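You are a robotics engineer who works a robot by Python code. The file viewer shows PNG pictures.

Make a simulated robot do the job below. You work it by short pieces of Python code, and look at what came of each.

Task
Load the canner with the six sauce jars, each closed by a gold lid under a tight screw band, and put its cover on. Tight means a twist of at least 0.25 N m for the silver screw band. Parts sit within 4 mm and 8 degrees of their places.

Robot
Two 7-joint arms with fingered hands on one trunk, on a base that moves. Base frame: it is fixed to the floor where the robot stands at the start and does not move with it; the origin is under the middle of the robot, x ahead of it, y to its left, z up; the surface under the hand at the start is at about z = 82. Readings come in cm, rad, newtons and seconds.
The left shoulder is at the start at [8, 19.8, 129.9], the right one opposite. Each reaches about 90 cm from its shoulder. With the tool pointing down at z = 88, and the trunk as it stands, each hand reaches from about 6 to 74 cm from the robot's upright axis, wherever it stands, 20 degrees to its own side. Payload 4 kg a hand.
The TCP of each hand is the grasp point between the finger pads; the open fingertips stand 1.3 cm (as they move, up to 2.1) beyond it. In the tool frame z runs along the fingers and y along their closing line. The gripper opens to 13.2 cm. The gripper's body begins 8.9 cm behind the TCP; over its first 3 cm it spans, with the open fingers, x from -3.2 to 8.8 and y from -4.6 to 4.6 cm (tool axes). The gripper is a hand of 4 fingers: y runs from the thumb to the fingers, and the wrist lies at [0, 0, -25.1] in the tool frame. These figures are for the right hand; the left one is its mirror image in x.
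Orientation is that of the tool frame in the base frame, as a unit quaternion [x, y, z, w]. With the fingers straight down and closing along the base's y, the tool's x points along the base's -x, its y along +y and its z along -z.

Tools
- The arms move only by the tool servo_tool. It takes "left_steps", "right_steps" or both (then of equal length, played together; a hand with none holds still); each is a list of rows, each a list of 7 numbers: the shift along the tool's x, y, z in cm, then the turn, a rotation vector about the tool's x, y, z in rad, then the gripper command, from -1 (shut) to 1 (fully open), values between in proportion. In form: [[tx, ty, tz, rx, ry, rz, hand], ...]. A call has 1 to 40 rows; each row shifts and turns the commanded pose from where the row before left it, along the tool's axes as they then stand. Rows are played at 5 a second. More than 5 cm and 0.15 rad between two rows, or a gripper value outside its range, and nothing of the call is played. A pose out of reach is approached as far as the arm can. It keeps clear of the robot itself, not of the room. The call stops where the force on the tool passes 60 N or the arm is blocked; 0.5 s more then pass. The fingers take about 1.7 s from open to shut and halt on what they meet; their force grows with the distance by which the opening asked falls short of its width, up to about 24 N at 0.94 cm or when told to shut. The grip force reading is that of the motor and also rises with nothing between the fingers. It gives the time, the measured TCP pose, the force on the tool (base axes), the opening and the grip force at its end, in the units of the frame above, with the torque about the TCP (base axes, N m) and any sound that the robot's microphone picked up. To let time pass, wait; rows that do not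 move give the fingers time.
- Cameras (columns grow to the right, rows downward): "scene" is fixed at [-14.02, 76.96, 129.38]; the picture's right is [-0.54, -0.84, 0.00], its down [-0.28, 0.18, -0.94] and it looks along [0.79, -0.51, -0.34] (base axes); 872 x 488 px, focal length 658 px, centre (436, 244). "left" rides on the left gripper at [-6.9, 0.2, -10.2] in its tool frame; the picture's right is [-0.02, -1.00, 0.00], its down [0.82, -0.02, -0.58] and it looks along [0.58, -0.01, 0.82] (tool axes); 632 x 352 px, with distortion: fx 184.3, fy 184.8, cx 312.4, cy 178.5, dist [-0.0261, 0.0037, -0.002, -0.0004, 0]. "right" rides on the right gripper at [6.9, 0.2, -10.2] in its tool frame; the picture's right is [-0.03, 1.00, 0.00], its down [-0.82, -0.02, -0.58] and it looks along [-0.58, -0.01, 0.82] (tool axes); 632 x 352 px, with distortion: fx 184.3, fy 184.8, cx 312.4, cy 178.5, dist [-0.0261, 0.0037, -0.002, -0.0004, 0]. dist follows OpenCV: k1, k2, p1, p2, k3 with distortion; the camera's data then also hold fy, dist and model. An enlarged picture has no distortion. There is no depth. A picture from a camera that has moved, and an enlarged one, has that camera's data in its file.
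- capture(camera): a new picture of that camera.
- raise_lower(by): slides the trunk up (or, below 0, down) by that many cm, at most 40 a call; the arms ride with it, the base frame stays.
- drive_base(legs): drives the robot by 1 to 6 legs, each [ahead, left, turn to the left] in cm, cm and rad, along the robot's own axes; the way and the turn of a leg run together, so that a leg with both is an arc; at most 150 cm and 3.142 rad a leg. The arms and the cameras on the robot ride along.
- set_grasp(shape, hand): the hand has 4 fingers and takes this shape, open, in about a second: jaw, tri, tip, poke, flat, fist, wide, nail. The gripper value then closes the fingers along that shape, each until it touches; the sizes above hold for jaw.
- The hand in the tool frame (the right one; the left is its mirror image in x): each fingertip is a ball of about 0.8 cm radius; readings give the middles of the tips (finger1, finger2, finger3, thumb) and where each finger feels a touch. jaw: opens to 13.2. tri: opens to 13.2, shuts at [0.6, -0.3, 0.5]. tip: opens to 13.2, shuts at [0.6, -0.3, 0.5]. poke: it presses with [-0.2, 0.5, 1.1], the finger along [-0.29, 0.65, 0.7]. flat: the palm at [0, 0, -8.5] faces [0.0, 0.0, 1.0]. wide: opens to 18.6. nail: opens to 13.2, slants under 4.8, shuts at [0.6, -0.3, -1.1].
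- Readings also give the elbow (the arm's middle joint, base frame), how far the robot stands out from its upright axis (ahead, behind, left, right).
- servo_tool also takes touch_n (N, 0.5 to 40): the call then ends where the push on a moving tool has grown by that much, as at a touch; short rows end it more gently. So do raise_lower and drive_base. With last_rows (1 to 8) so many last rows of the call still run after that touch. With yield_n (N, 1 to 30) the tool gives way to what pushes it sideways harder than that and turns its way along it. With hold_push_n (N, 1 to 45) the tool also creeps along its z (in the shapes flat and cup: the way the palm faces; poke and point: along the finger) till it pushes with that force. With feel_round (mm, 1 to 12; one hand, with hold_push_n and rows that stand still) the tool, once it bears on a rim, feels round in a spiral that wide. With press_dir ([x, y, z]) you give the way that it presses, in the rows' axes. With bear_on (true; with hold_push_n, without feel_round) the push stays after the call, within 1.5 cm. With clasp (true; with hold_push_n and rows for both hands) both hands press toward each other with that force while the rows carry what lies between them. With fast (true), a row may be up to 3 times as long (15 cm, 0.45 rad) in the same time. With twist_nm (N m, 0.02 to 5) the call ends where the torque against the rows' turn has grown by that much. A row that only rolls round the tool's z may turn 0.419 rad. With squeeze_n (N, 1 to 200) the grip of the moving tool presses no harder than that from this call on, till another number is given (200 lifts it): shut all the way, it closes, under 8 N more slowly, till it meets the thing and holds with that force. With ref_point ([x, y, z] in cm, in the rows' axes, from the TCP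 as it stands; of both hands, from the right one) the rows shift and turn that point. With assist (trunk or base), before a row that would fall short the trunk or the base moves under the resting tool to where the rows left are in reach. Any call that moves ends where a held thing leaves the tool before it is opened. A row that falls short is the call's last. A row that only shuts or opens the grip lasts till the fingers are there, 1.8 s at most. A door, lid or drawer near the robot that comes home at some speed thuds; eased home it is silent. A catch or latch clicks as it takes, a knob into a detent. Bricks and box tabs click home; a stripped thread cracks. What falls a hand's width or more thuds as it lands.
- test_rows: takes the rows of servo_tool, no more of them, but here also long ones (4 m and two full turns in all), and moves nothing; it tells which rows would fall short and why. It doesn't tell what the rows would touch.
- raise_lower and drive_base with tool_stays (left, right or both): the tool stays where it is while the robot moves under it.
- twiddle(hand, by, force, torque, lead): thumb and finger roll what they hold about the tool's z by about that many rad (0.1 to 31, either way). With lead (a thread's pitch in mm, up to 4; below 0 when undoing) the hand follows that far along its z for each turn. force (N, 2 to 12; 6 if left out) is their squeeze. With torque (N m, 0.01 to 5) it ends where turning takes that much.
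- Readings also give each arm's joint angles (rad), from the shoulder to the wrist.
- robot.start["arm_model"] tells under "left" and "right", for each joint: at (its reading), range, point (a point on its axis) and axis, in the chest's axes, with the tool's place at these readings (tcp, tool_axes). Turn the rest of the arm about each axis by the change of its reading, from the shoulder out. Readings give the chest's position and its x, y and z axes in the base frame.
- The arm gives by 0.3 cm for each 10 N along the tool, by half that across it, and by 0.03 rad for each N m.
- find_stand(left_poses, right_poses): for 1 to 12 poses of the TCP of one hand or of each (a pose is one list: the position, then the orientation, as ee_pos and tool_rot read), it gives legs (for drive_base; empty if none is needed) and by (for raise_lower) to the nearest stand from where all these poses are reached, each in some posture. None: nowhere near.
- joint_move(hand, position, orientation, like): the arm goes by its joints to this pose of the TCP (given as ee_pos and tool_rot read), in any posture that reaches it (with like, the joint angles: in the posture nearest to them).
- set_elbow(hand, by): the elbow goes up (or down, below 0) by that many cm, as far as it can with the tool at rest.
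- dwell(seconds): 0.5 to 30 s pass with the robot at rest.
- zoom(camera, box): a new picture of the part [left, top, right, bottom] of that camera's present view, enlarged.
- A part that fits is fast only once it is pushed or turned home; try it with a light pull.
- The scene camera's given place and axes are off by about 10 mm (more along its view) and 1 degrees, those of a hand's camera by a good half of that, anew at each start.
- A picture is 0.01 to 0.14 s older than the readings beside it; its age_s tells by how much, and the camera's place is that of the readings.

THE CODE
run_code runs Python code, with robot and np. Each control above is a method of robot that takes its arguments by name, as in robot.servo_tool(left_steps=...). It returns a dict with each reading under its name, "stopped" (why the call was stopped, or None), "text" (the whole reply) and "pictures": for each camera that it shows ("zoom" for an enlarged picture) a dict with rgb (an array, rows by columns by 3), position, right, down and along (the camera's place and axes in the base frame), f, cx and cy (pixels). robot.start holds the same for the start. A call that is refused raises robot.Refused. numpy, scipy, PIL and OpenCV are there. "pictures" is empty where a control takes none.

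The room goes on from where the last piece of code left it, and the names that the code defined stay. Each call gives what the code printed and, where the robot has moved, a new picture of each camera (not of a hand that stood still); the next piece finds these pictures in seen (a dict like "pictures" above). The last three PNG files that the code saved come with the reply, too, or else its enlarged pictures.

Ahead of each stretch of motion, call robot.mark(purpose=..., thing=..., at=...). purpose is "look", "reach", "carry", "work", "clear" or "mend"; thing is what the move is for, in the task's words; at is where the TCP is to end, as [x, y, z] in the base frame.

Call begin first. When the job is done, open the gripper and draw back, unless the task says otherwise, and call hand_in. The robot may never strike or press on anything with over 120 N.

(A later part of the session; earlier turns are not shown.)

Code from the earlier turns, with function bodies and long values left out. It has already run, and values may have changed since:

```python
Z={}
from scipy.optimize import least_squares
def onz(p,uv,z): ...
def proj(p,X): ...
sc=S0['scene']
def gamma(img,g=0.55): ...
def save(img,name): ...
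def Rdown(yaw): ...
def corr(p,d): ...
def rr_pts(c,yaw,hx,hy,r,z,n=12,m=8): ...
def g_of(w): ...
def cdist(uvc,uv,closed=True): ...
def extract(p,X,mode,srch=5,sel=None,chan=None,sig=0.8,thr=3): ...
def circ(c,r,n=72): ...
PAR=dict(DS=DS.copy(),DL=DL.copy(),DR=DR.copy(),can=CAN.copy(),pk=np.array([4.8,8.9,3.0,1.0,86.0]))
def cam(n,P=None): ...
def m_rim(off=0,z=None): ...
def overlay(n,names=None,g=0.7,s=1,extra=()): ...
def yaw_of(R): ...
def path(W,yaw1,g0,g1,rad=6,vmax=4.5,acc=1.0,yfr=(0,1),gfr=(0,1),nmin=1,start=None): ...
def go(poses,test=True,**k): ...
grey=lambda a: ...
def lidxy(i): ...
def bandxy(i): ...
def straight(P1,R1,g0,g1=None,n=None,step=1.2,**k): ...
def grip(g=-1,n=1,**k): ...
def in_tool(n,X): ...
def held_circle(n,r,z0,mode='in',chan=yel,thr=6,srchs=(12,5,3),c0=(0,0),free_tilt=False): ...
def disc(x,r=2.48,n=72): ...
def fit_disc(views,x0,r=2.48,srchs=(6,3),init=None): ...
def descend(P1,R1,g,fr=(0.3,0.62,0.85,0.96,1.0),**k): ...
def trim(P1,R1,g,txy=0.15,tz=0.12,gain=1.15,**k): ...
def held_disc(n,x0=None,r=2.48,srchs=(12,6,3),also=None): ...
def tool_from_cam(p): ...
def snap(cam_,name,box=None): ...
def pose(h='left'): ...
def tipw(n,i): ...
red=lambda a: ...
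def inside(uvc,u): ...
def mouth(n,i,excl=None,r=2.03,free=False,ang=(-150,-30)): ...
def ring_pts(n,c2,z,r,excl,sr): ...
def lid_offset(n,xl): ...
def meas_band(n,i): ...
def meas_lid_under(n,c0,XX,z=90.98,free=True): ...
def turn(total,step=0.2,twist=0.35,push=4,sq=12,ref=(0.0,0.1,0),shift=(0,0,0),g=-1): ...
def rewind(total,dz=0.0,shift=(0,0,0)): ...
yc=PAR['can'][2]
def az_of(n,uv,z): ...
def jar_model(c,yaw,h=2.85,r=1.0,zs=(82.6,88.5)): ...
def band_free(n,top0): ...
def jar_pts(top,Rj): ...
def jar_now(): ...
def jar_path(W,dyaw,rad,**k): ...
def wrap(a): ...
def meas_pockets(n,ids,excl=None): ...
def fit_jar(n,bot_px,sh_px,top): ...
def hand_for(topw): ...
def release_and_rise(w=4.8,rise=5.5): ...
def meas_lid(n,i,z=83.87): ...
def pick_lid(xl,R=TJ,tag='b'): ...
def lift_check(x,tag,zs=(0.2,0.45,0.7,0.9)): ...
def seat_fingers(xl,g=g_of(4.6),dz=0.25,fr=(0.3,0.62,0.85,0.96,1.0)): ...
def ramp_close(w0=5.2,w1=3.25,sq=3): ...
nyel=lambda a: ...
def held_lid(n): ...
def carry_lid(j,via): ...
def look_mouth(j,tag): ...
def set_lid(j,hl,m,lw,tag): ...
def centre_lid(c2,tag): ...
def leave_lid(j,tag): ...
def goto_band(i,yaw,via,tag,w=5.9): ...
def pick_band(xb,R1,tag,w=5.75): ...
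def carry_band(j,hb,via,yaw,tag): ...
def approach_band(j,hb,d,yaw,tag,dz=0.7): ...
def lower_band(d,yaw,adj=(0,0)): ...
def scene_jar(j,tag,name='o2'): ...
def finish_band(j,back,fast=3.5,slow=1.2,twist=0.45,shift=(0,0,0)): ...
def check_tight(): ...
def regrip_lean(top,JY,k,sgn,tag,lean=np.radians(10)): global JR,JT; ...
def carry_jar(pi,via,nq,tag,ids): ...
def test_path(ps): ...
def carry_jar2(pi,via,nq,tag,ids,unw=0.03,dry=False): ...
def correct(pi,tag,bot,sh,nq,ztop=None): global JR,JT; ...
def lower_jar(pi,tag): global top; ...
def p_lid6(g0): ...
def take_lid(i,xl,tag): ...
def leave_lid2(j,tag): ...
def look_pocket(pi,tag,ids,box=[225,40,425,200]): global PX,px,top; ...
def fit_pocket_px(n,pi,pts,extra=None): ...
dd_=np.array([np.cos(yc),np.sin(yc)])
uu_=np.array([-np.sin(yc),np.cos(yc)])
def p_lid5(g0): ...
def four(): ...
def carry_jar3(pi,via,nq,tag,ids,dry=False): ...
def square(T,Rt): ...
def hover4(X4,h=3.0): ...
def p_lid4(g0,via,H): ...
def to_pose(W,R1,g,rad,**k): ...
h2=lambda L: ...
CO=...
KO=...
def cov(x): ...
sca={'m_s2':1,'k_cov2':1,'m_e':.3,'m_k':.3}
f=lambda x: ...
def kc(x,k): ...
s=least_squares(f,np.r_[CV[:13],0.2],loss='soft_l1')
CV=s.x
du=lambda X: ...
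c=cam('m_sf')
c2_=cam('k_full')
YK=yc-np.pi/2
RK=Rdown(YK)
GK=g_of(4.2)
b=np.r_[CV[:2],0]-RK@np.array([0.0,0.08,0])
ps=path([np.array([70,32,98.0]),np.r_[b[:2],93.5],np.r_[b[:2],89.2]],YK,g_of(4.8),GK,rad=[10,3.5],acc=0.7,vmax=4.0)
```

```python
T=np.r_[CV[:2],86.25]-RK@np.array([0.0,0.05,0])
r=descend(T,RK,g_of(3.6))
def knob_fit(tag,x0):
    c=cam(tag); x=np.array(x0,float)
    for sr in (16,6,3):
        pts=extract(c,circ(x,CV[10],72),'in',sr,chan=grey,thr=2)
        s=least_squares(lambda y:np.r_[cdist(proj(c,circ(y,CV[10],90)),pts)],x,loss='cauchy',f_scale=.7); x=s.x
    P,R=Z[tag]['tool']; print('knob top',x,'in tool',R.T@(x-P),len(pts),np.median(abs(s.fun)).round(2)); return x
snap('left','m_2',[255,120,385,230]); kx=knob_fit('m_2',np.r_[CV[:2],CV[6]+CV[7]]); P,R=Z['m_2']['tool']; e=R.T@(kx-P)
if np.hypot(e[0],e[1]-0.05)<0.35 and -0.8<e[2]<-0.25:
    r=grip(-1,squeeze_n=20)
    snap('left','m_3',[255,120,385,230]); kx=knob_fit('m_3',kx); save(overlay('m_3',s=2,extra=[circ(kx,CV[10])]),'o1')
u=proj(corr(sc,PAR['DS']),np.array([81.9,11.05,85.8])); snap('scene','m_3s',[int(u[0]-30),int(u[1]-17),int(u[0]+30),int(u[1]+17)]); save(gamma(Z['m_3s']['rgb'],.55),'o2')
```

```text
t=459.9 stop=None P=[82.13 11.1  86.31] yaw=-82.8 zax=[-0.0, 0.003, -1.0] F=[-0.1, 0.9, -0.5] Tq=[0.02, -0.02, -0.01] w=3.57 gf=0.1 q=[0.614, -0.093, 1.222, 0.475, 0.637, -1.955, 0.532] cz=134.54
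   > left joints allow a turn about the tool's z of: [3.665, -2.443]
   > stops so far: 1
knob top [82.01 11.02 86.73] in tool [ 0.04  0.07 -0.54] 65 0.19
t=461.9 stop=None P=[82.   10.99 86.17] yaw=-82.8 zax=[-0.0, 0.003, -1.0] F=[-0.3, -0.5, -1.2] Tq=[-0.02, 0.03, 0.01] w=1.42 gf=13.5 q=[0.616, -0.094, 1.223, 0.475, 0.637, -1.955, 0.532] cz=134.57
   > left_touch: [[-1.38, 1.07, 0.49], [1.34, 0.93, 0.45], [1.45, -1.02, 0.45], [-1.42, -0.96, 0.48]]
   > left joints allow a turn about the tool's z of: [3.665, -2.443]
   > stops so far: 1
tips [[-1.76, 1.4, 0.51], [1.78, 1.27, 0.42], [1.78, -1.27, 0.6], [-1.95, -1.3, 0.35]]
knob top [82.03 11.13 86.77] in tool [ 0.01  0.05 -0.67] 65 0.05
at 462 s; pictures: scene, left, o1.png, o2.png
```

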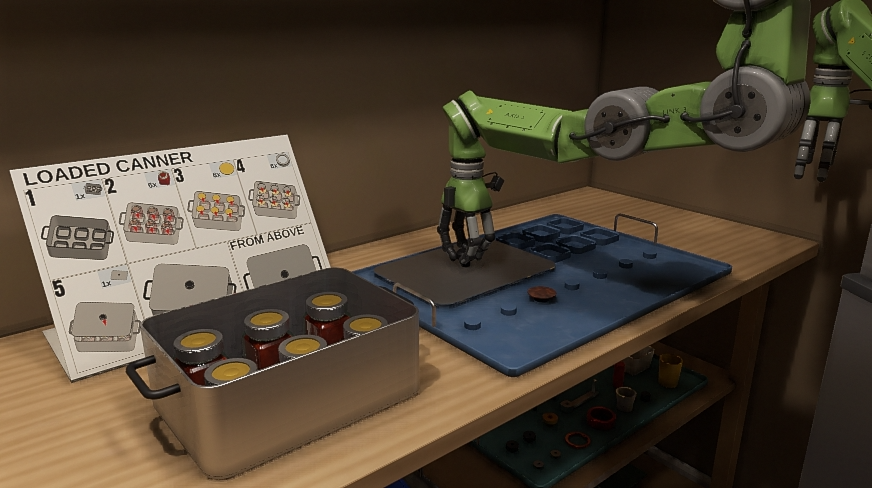

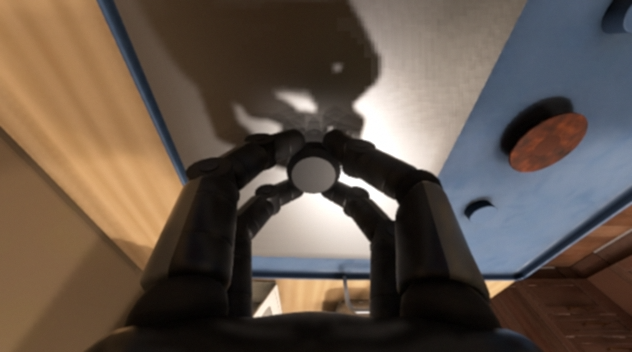

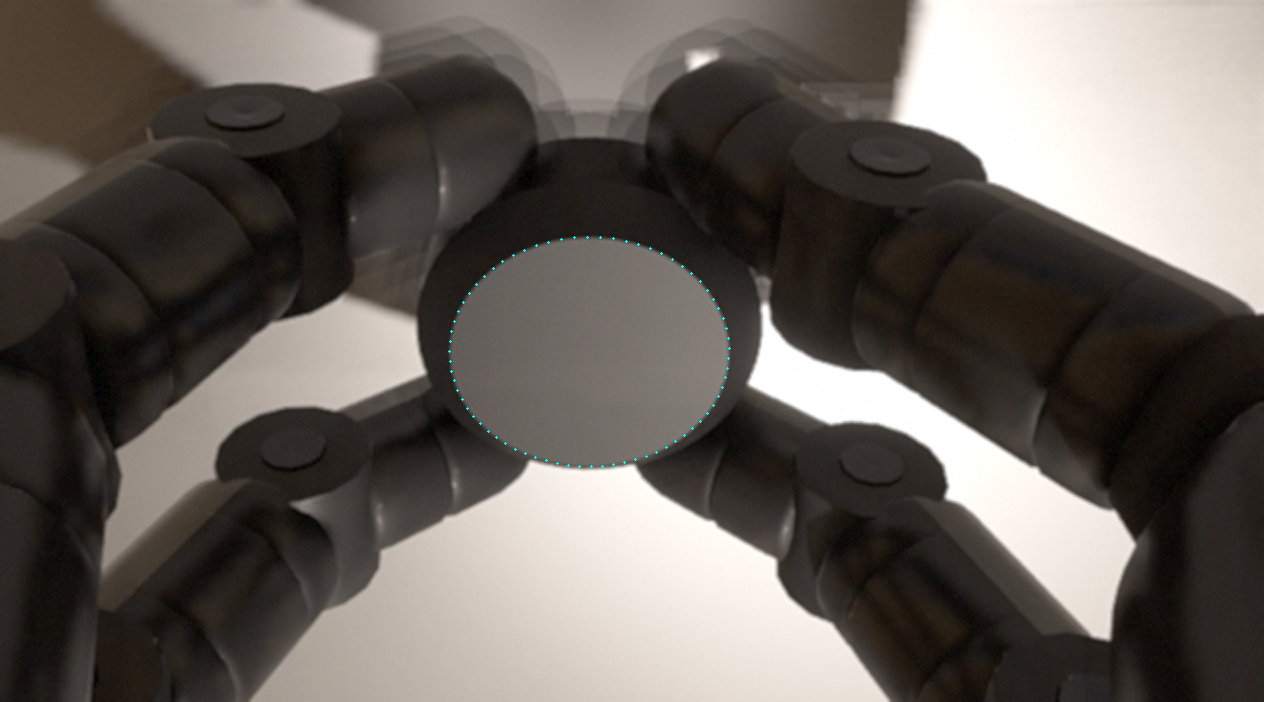

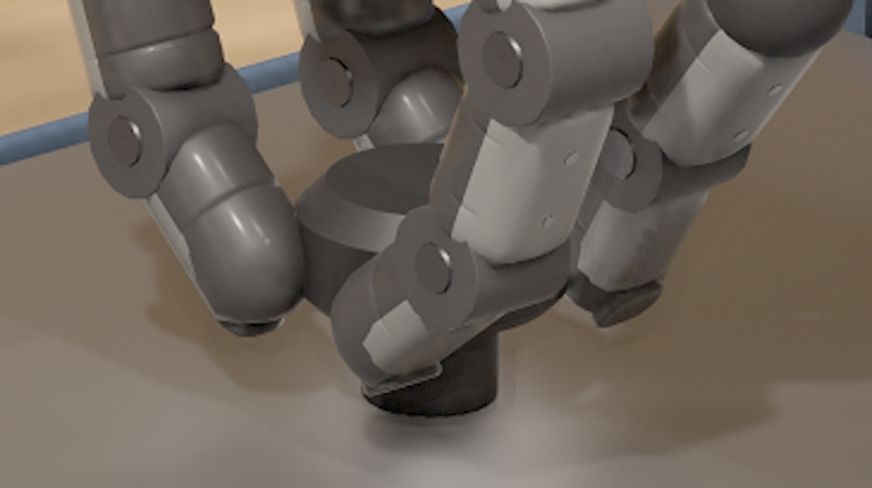

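```python
robot.mark(purpose='carry',thing='canner cover',at=[*PAR['can'][:2],96.7])
snap('left','m_4f'); Z0=pose()[0][2]
P0,Ra=pose(); s_=np.r_[0.25*uu_,0]
r=go([(P0+s_*a+[0,0,z],RK,-1) for z,a in ((0.15,0),(0.45,0.3),(0.9,0.7),(1.4,1),(1.7,1))]); print(r['left_fingertips'])
snap('left','m_5',[255,120,385,230]); kx=knob_fit('m_5',kx+pose()[0]-P0)
snap('left','m_5f'); snap('scene','m_5s',[360,205,570,323])
CVh=CV.copy(); CVh[:2]=kx[:2]; CVh[6]=kx[2]-CV[7]
save(overlay('m_5f',s=2,extra=[cov(CVh)]),'o1'); save(overlay('m_5s',extra=[cov(CVh)]),'o2')
```

```text
t=463.3 stop=None P=[81.96 11.36 88.03] yaw=-82.8 zax=[-0.0, 0.003, -1.0] F=[-0.2, 0.2, -5.6] Tq=[0.02, 0.04, 0.02] w=1.43 gf=20.2 q=[0.618, -0.112, 1.283, 0.473, 0.665, -2.011, 0.557] cz=134.57
   > left_touch: [[-1.44, 1.0, 0.47], [1.35, 0.96, 0.45], [1.38, -0.92, 0.42], [-1.52, -0.92, 0.38]]
   > left joints allow a turn about the tool's z of: [3.84, -2.443]
   > stops so far: 1
[[-1.84, 1.31, 0.53], [1.81, 1.27, 0.4], [1.74, -1.35, 0.31], [-2.01, -1.23, 0.38]]
knob top [81.77 11.31 88.69] in tool [-0.01  0.01 -0.7 ] 66 0.22
at 463 s; pictures: scene, left, o1.png, o2.png
```

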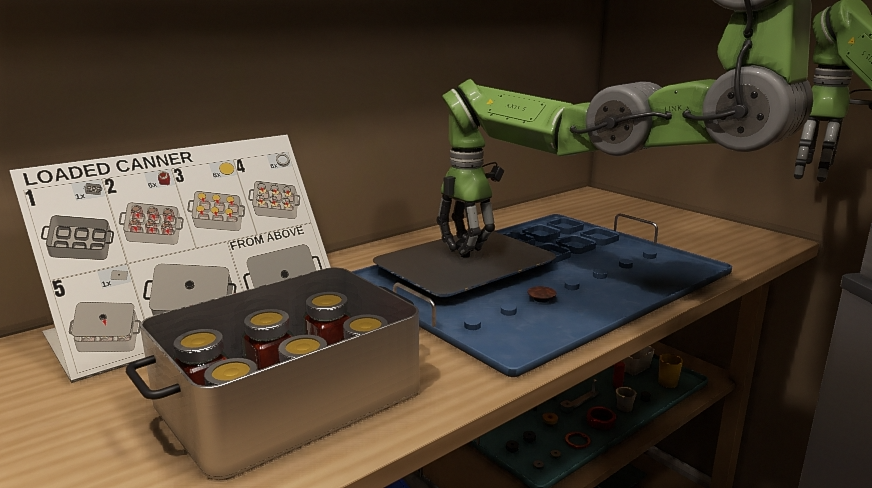

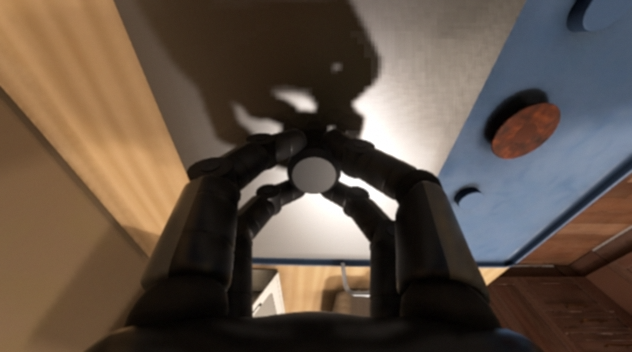

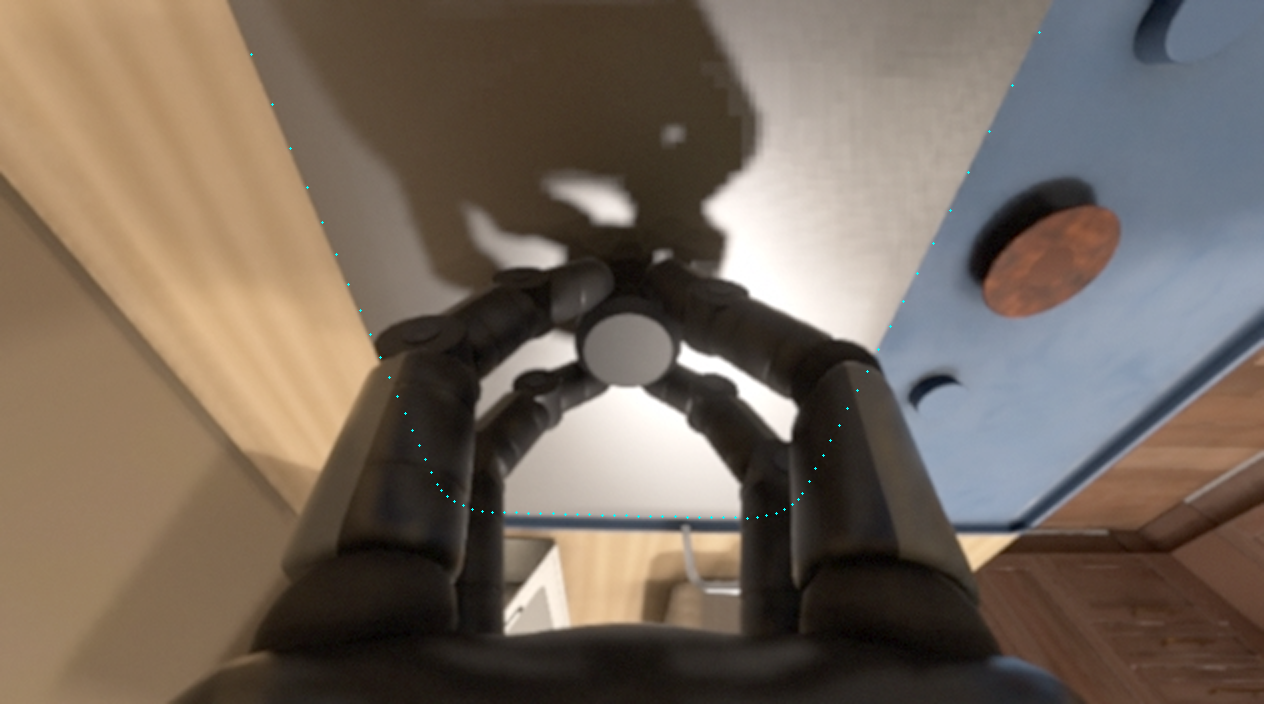

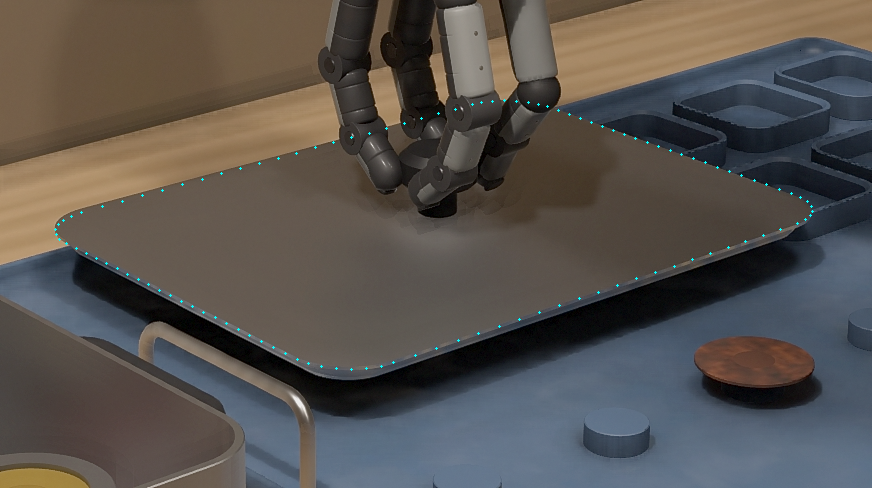

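```python
P,R=Z['m_5']['tool']; KT=R.T@(kx-P); KT[2]=-0.67
cc=PAR['can'][:2]+np.array([0.08,-0.03]); tgt=cc-(RK@np.r_[KT[:2],0])[:2]; P0,Ra=pose()
ps=path([np.r_[P0[:2],98.5],np.array([75.0,20.6,100.2]),np.r_[tgt,100.2],np.r_[tgt,98.2]],YK,-1,-1,rad=[5,8,2],acc=0.45,vmax=3.2); print(len(ps),[p[0].round(1).tolist() for p in ps])
r=go(ps); print(r['left_fingertips'])
snap('left','n_1',[255,120,385,230]); P,R=Z['n_1']['tool']; kx=knob_fit('n_1',P+R@KT)
snap('left','n_1f'); snap('scene','n_1s',[125,235,435,408])
CVh=CV.copy(); CVh[:2]=kx[:2]; CVh[6]=kx[2]-CV[7]; CVh[2]=yaw_of(R)+np.pi/2
save(overlay('n_1f',s=2,extra=[cov(CVh),m_rim()(PAR)]),'o1'); save(overlay('n_1s',extra=[cov(CVh),m_rim()(PAR)]),'o2')
```

```text
25 [[81.8, 11.3, 88.4], [81.8, 11.3, 89.3], [81.8, 11.3, 90.6], [81.8, 11.3, 92.3], [81.7, 11.4, 94.5], [81.2, 12.0, 97.0], [79.8, 14.0, 98.8], [78.1, 16.4, 99.4], [76.4, 19.0, 99.8], [74.8, 21.6, 100.0], [73.4, 24.4, 100.1], [72.1, 27.2, 100.2], [70.8, 30.0, 100.2], [69.5, 32.8, 100.2], [68.3, 35.6, 100.2], [67.0, 38.5, 100.2], [65.7, 41.3, 100.2], [64.5, 44.1, 100.2], [63.2, 46.9, 100.2], [62.1, 49.3, 100.2], [61.2, 51.3, 100.2], [60.5, 52.8, 100.1], [60.1, 53.8, 99.5], [60.0, 54.1, 98.6], [60.0, 54.1, 98.2]]
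t=469.5 stop=None P=[60.11 54.03 97.83] yaw=-82.8 zax=[0.002, -0.007, -1.0] F=[0.2, -0.1, -5.8] Tq=[-0.04, -0.04, 0.02] w=1.42 gf=20.3 q=[1.555, 0.654, 0.689, 0.417, 0.785, -2.203, -0.265] cz=134.7
   > left_touch: [[-1.52, 1.03, 0.38], [1.5, 0.92, 0.37], [1.53, -0.97, 0.39], [-1.54, -0.96, 0.38]]
   > left joints allow a turn about the tool's z of: [2.793, -3.316]
   > stops so far: 1
[[-1.85, 1.22, 0.42], [1.81, 1.27, 0.4], [1.74, -1.35, 0.31], [-1.91, -1.27, 0.47]]
knob top [59.96 54.17 98.52] in tool [ 0.04  0.02 -0.65] 37 0.21
at 470 s; pictures: scene, left, o1.png, o2.png
```

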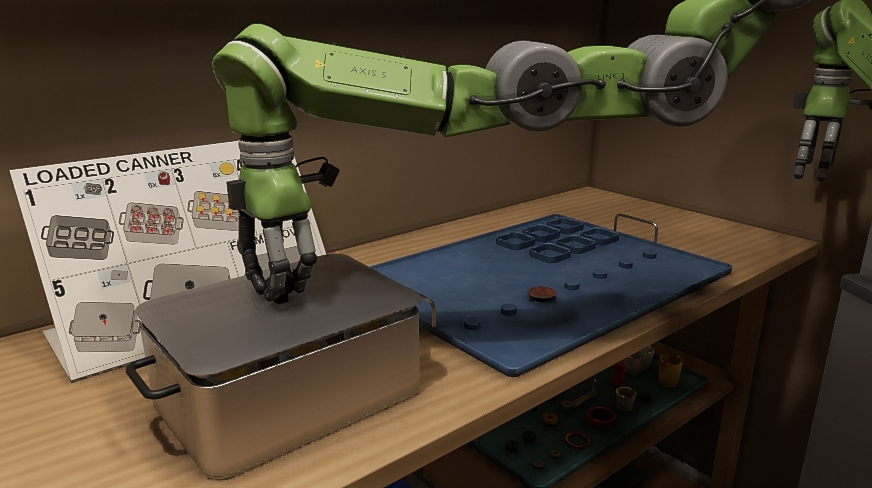

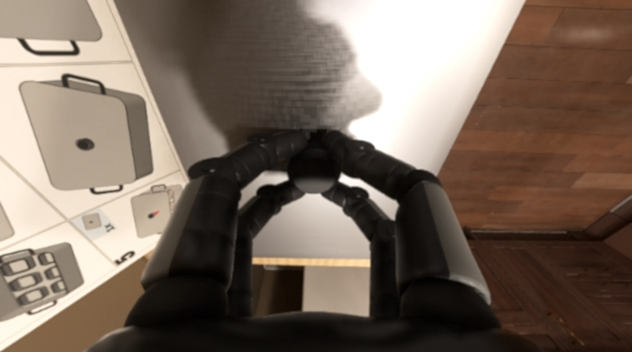

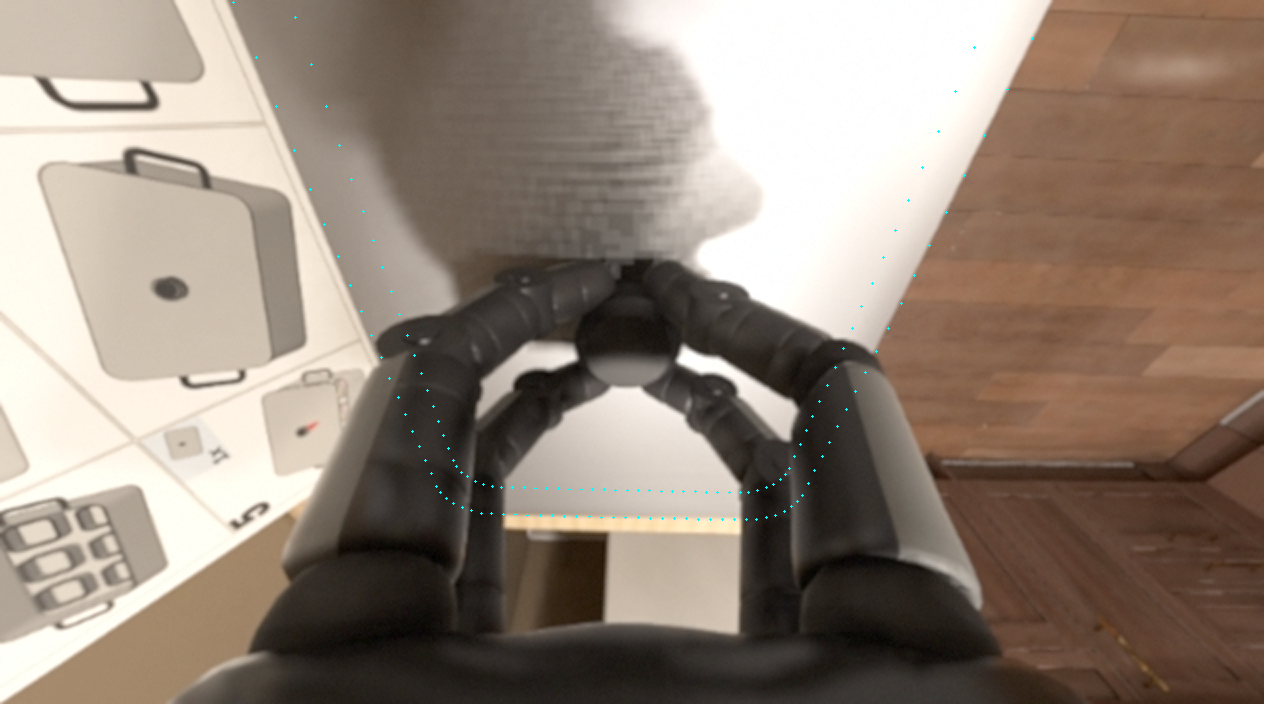

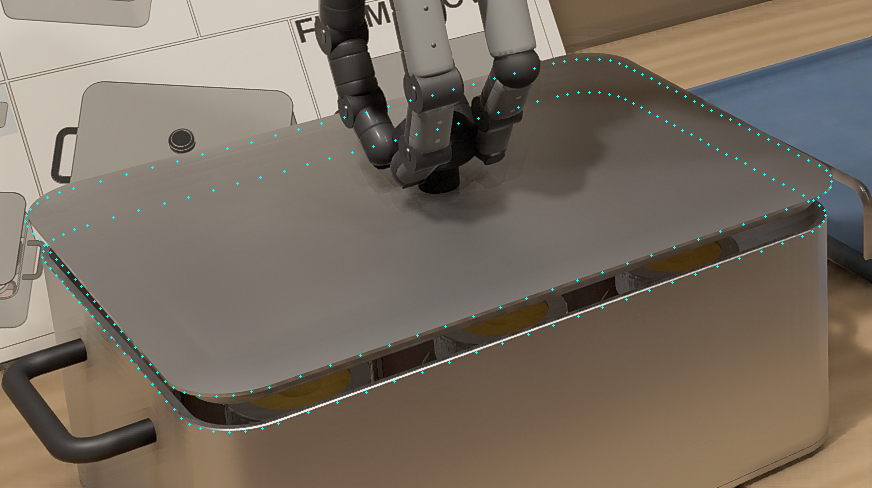

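```python
P0,Ra=pose(); s_=np.array([0.03,-0.06,0])
zs=[0.2,0.42,0.62,0.8,0.98,1.15,1.3,1.45,1.6,1.75,1.9,2.05,2.2]
r=go([(P0+s_-[0,0,z],RK,-1) for z in zs],touch_n=6.5)
P1,_=pose(); print('went down',P0[2]-P1[2],'TCP rise from tray',P1[2]-Z0,Z0)
snap('scene','n_2s',[125,240,435,413]); save(gamma(Z['n_2s']['rgb'],.7),'o1')
cs=corr(sc,PAR['DS']); ims=[]
for nm,(a,b_) in (('nl',(-1,1)),('nr',(-1,-1)),('fl',(1,1))):
    X=np.r_[PAR['can'][:2]+a*9.7*dd_+b_*13.7*uu_,93.6]; u=proj(cs,X); snap('scene','n_2'+nm,[int(u[0]-32),int(u[1]-18),int(u[0]+32),int(u[1]+18)]); ims.append(gamma(Z['n_2'+nm]['rgb'],.6))
save(ims[0],'o2'); save(np.vstack([ims[1][60:430],ims[2][60:430]]),'o3')
```

```text
t=472.8 stop=stopped in row 13 (left hand): the force on the tool changed by as much as was asked; the commanded pose now lies on the row's line, as far along as the tool got P=[60.11 53.98 96.27] yaw=-82.7 zax=[0.006, -0.002, -1.0] F=[2.0, 2.1, -3.2] Tq=[-0.03, 0.01, 0.05] w=1.43 gf=20.5 q=[1.555, 0.639, 0.66, 0.436, 0.754, -2.152, -0.297] cz=134.7
   > left_touch: [[-1.55, 1.06, 0.44], [1.43, 1.07, 0.39], [1.49, -0.98, 0.38], [-1.5, -0.85, 0.45]]
   > left joints allow a turn about the tool's z of: [2.793, -3.316]
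   > stops so far: 1
   > stopped in row 13 (left hand): the force on the tool changed by as much as was asked; the commanded pose now lies on the row's line, as far along as the tool got
went down 1.8174748897082793 TCP rise from tray 9.950124792955236 86.10801539357608
at 473 s; pictures: scene, left, o1.png, o2.png, o3.png
```

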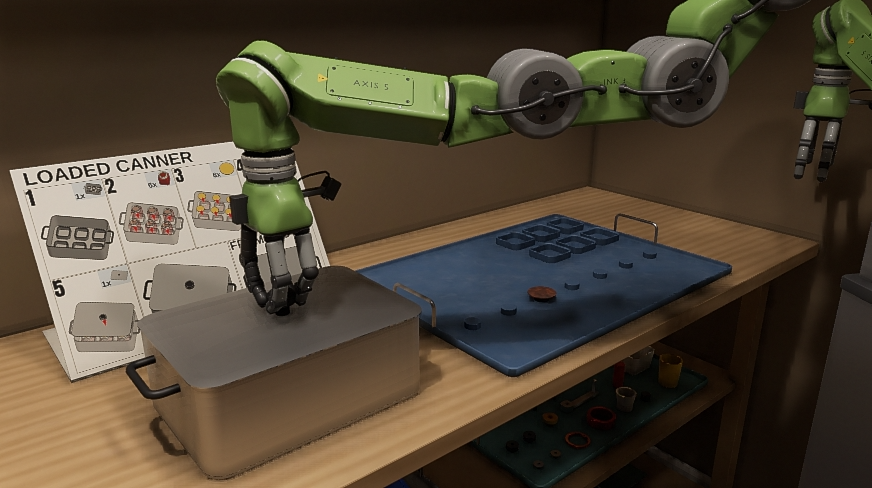

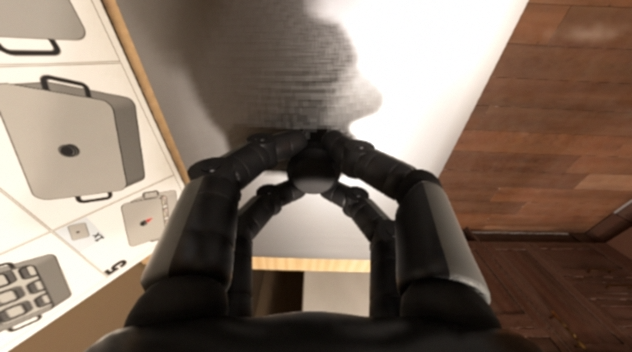

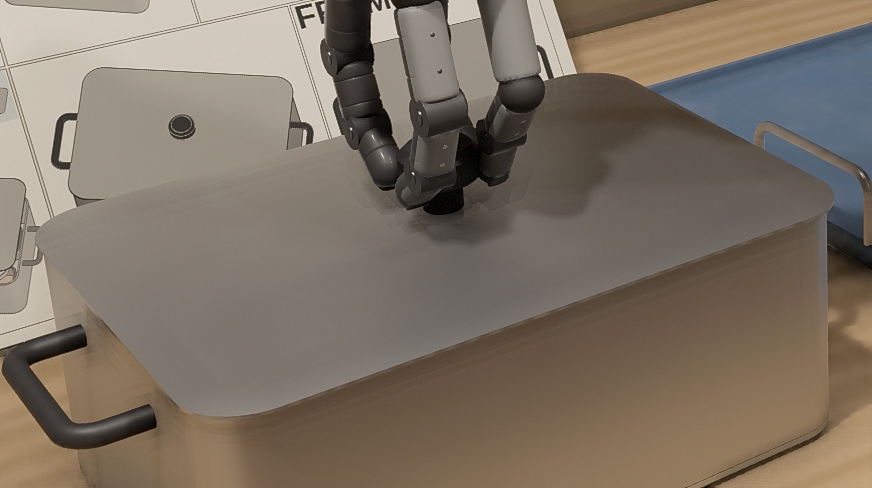

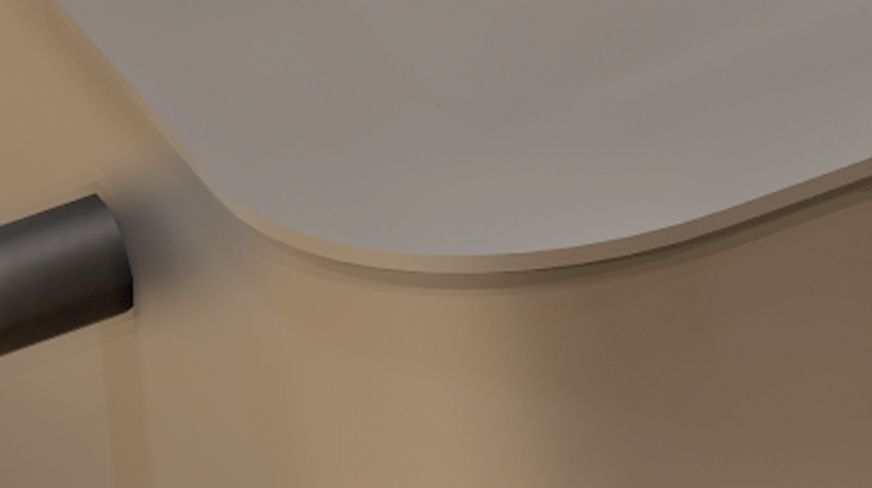

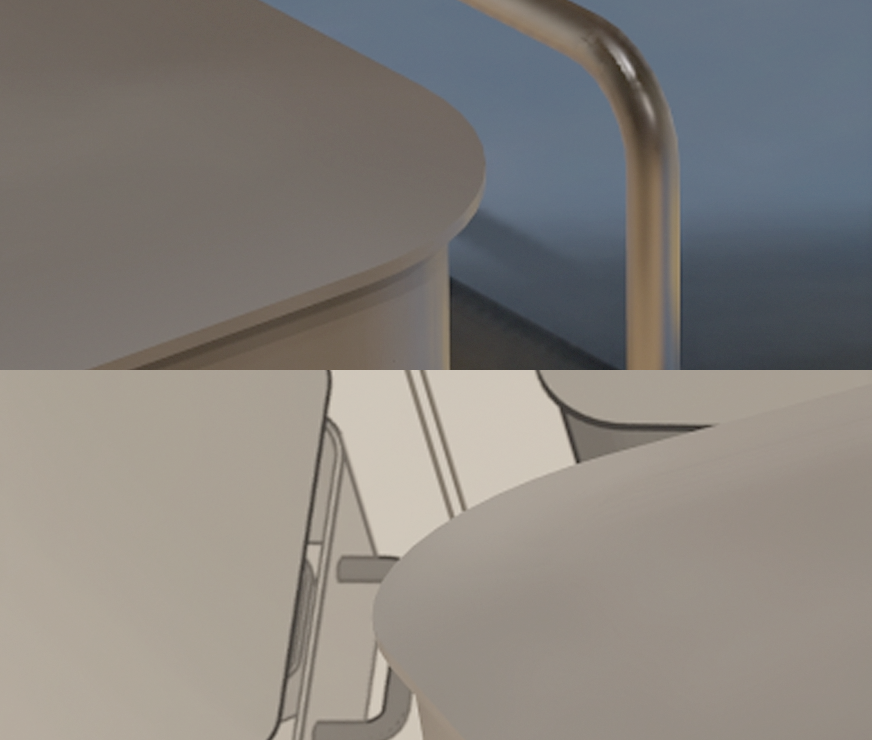

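```python
P0,Ra=pose()
r=go([(P0-[0,0,0.12],Ra,-1),(P0-[0,0,0.24],Ra,-1),(P0-[0,0,0.24],Ra,-1),(P0-[0,0,0.24],Ra,-1)])
P0,Ra=pose(); END=np.array([55.0,45.0,105.0])
robot.mark(purpose='clear',thing='canner cover',at=list(END))
st=[(P0,Ra,g_of(2.4)),(P0+[0,0,0.1],Ra,g_of(3.4)),(P0+[0,0,0.3],Ra,g_of(3.8))]
ps=st+path([np.r_[P0[:2],102.5],END],yaw_of(Ra),g_of(3.8),1,rad=[3.5],acc=0.6,vmax=3.0,gfr=(0.3,1),start=(st[-1][0],Ra))
print(test_path(ps)); r=go(ps)
snap('scene','n_3s',[125,240,435,413]); snap('left','n_3f')
CVf=CV.copy(); CVf[:3]=PAR['can'][:3]; CVf[6]=93.72
save(overlay('n_3s',extra=[cov(CVf),kc(CVf,0)]),'o1'); save(overlay('n_3f',s=2,extra=[cov(CVf),kc(CVf,0)]),'o2')
```

```text
t=474.1 stop=None P=[60.11 53.99 96.25] yaw=-82.7 zax=[0.006, -0.002, -1.0] F=[0.2, -1.3, 2.2] Tq=[-0.06, 0.04, 0.03] w=1.44 gf=19.9 q=[1.555, 0.649, 0.646, 0.433, 0.749, -2.143, -0.302] cz=134.67
   > left_touch: [[-1.48, 0.97, 0.44], [1.52, 0.88, 0.22], [1.53, -0.96, 0.42], [-1.61, -0.91, 0.33]]
   > left joints allow a turn about the tool's z of: [2.793, -3.316]
   > stops so far: 1
every row is in reach
t=478.8 stop=None P=[ 55.06  45.02 104.99] yaw=-82.9 zax=[-0.002, 0.004, -1.0] F=[0.5, 0.3, 0.0] Tq=[0.01, 0.01, 0.01] w=10.97 gf=0.0 q=[1.573, 0.086, 1.489, 0.401, 1.054, -2.588, -0.009] cz=134.66
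   > left joints allow a turn about the tool's z of: [3.142, -3.142]
   > stops so far: 1
at 479 s; pictures: scene, left, o1.png, o2.png
```

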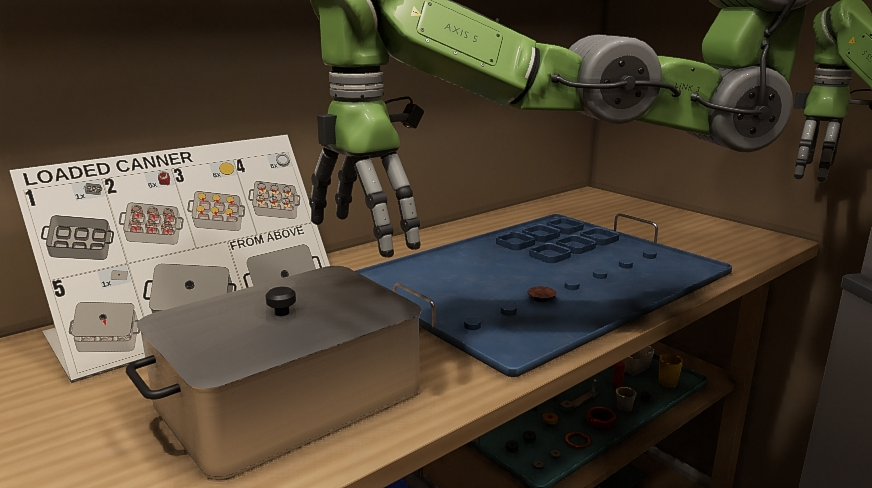

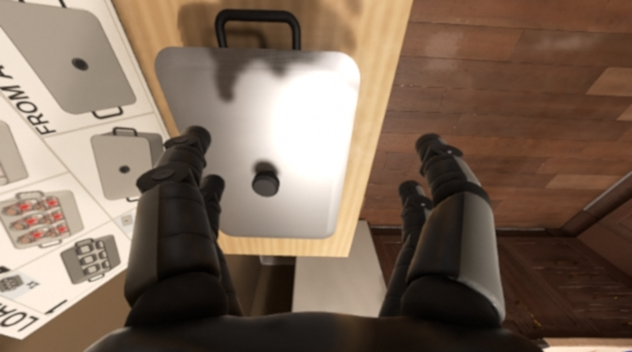

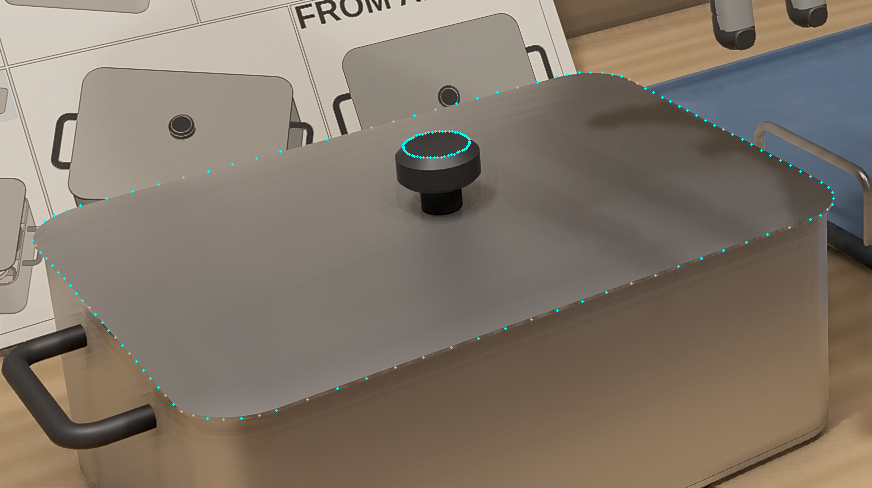

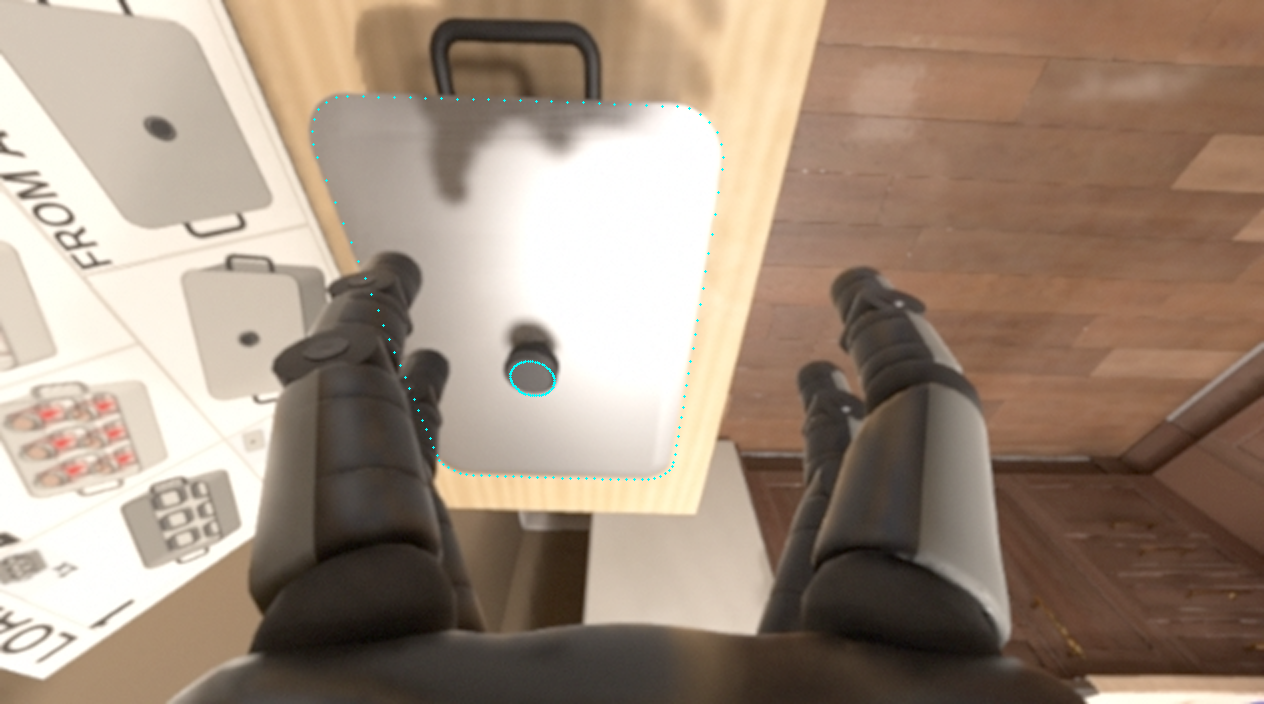

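Request:
hand_in()

```text
Handed in.
```

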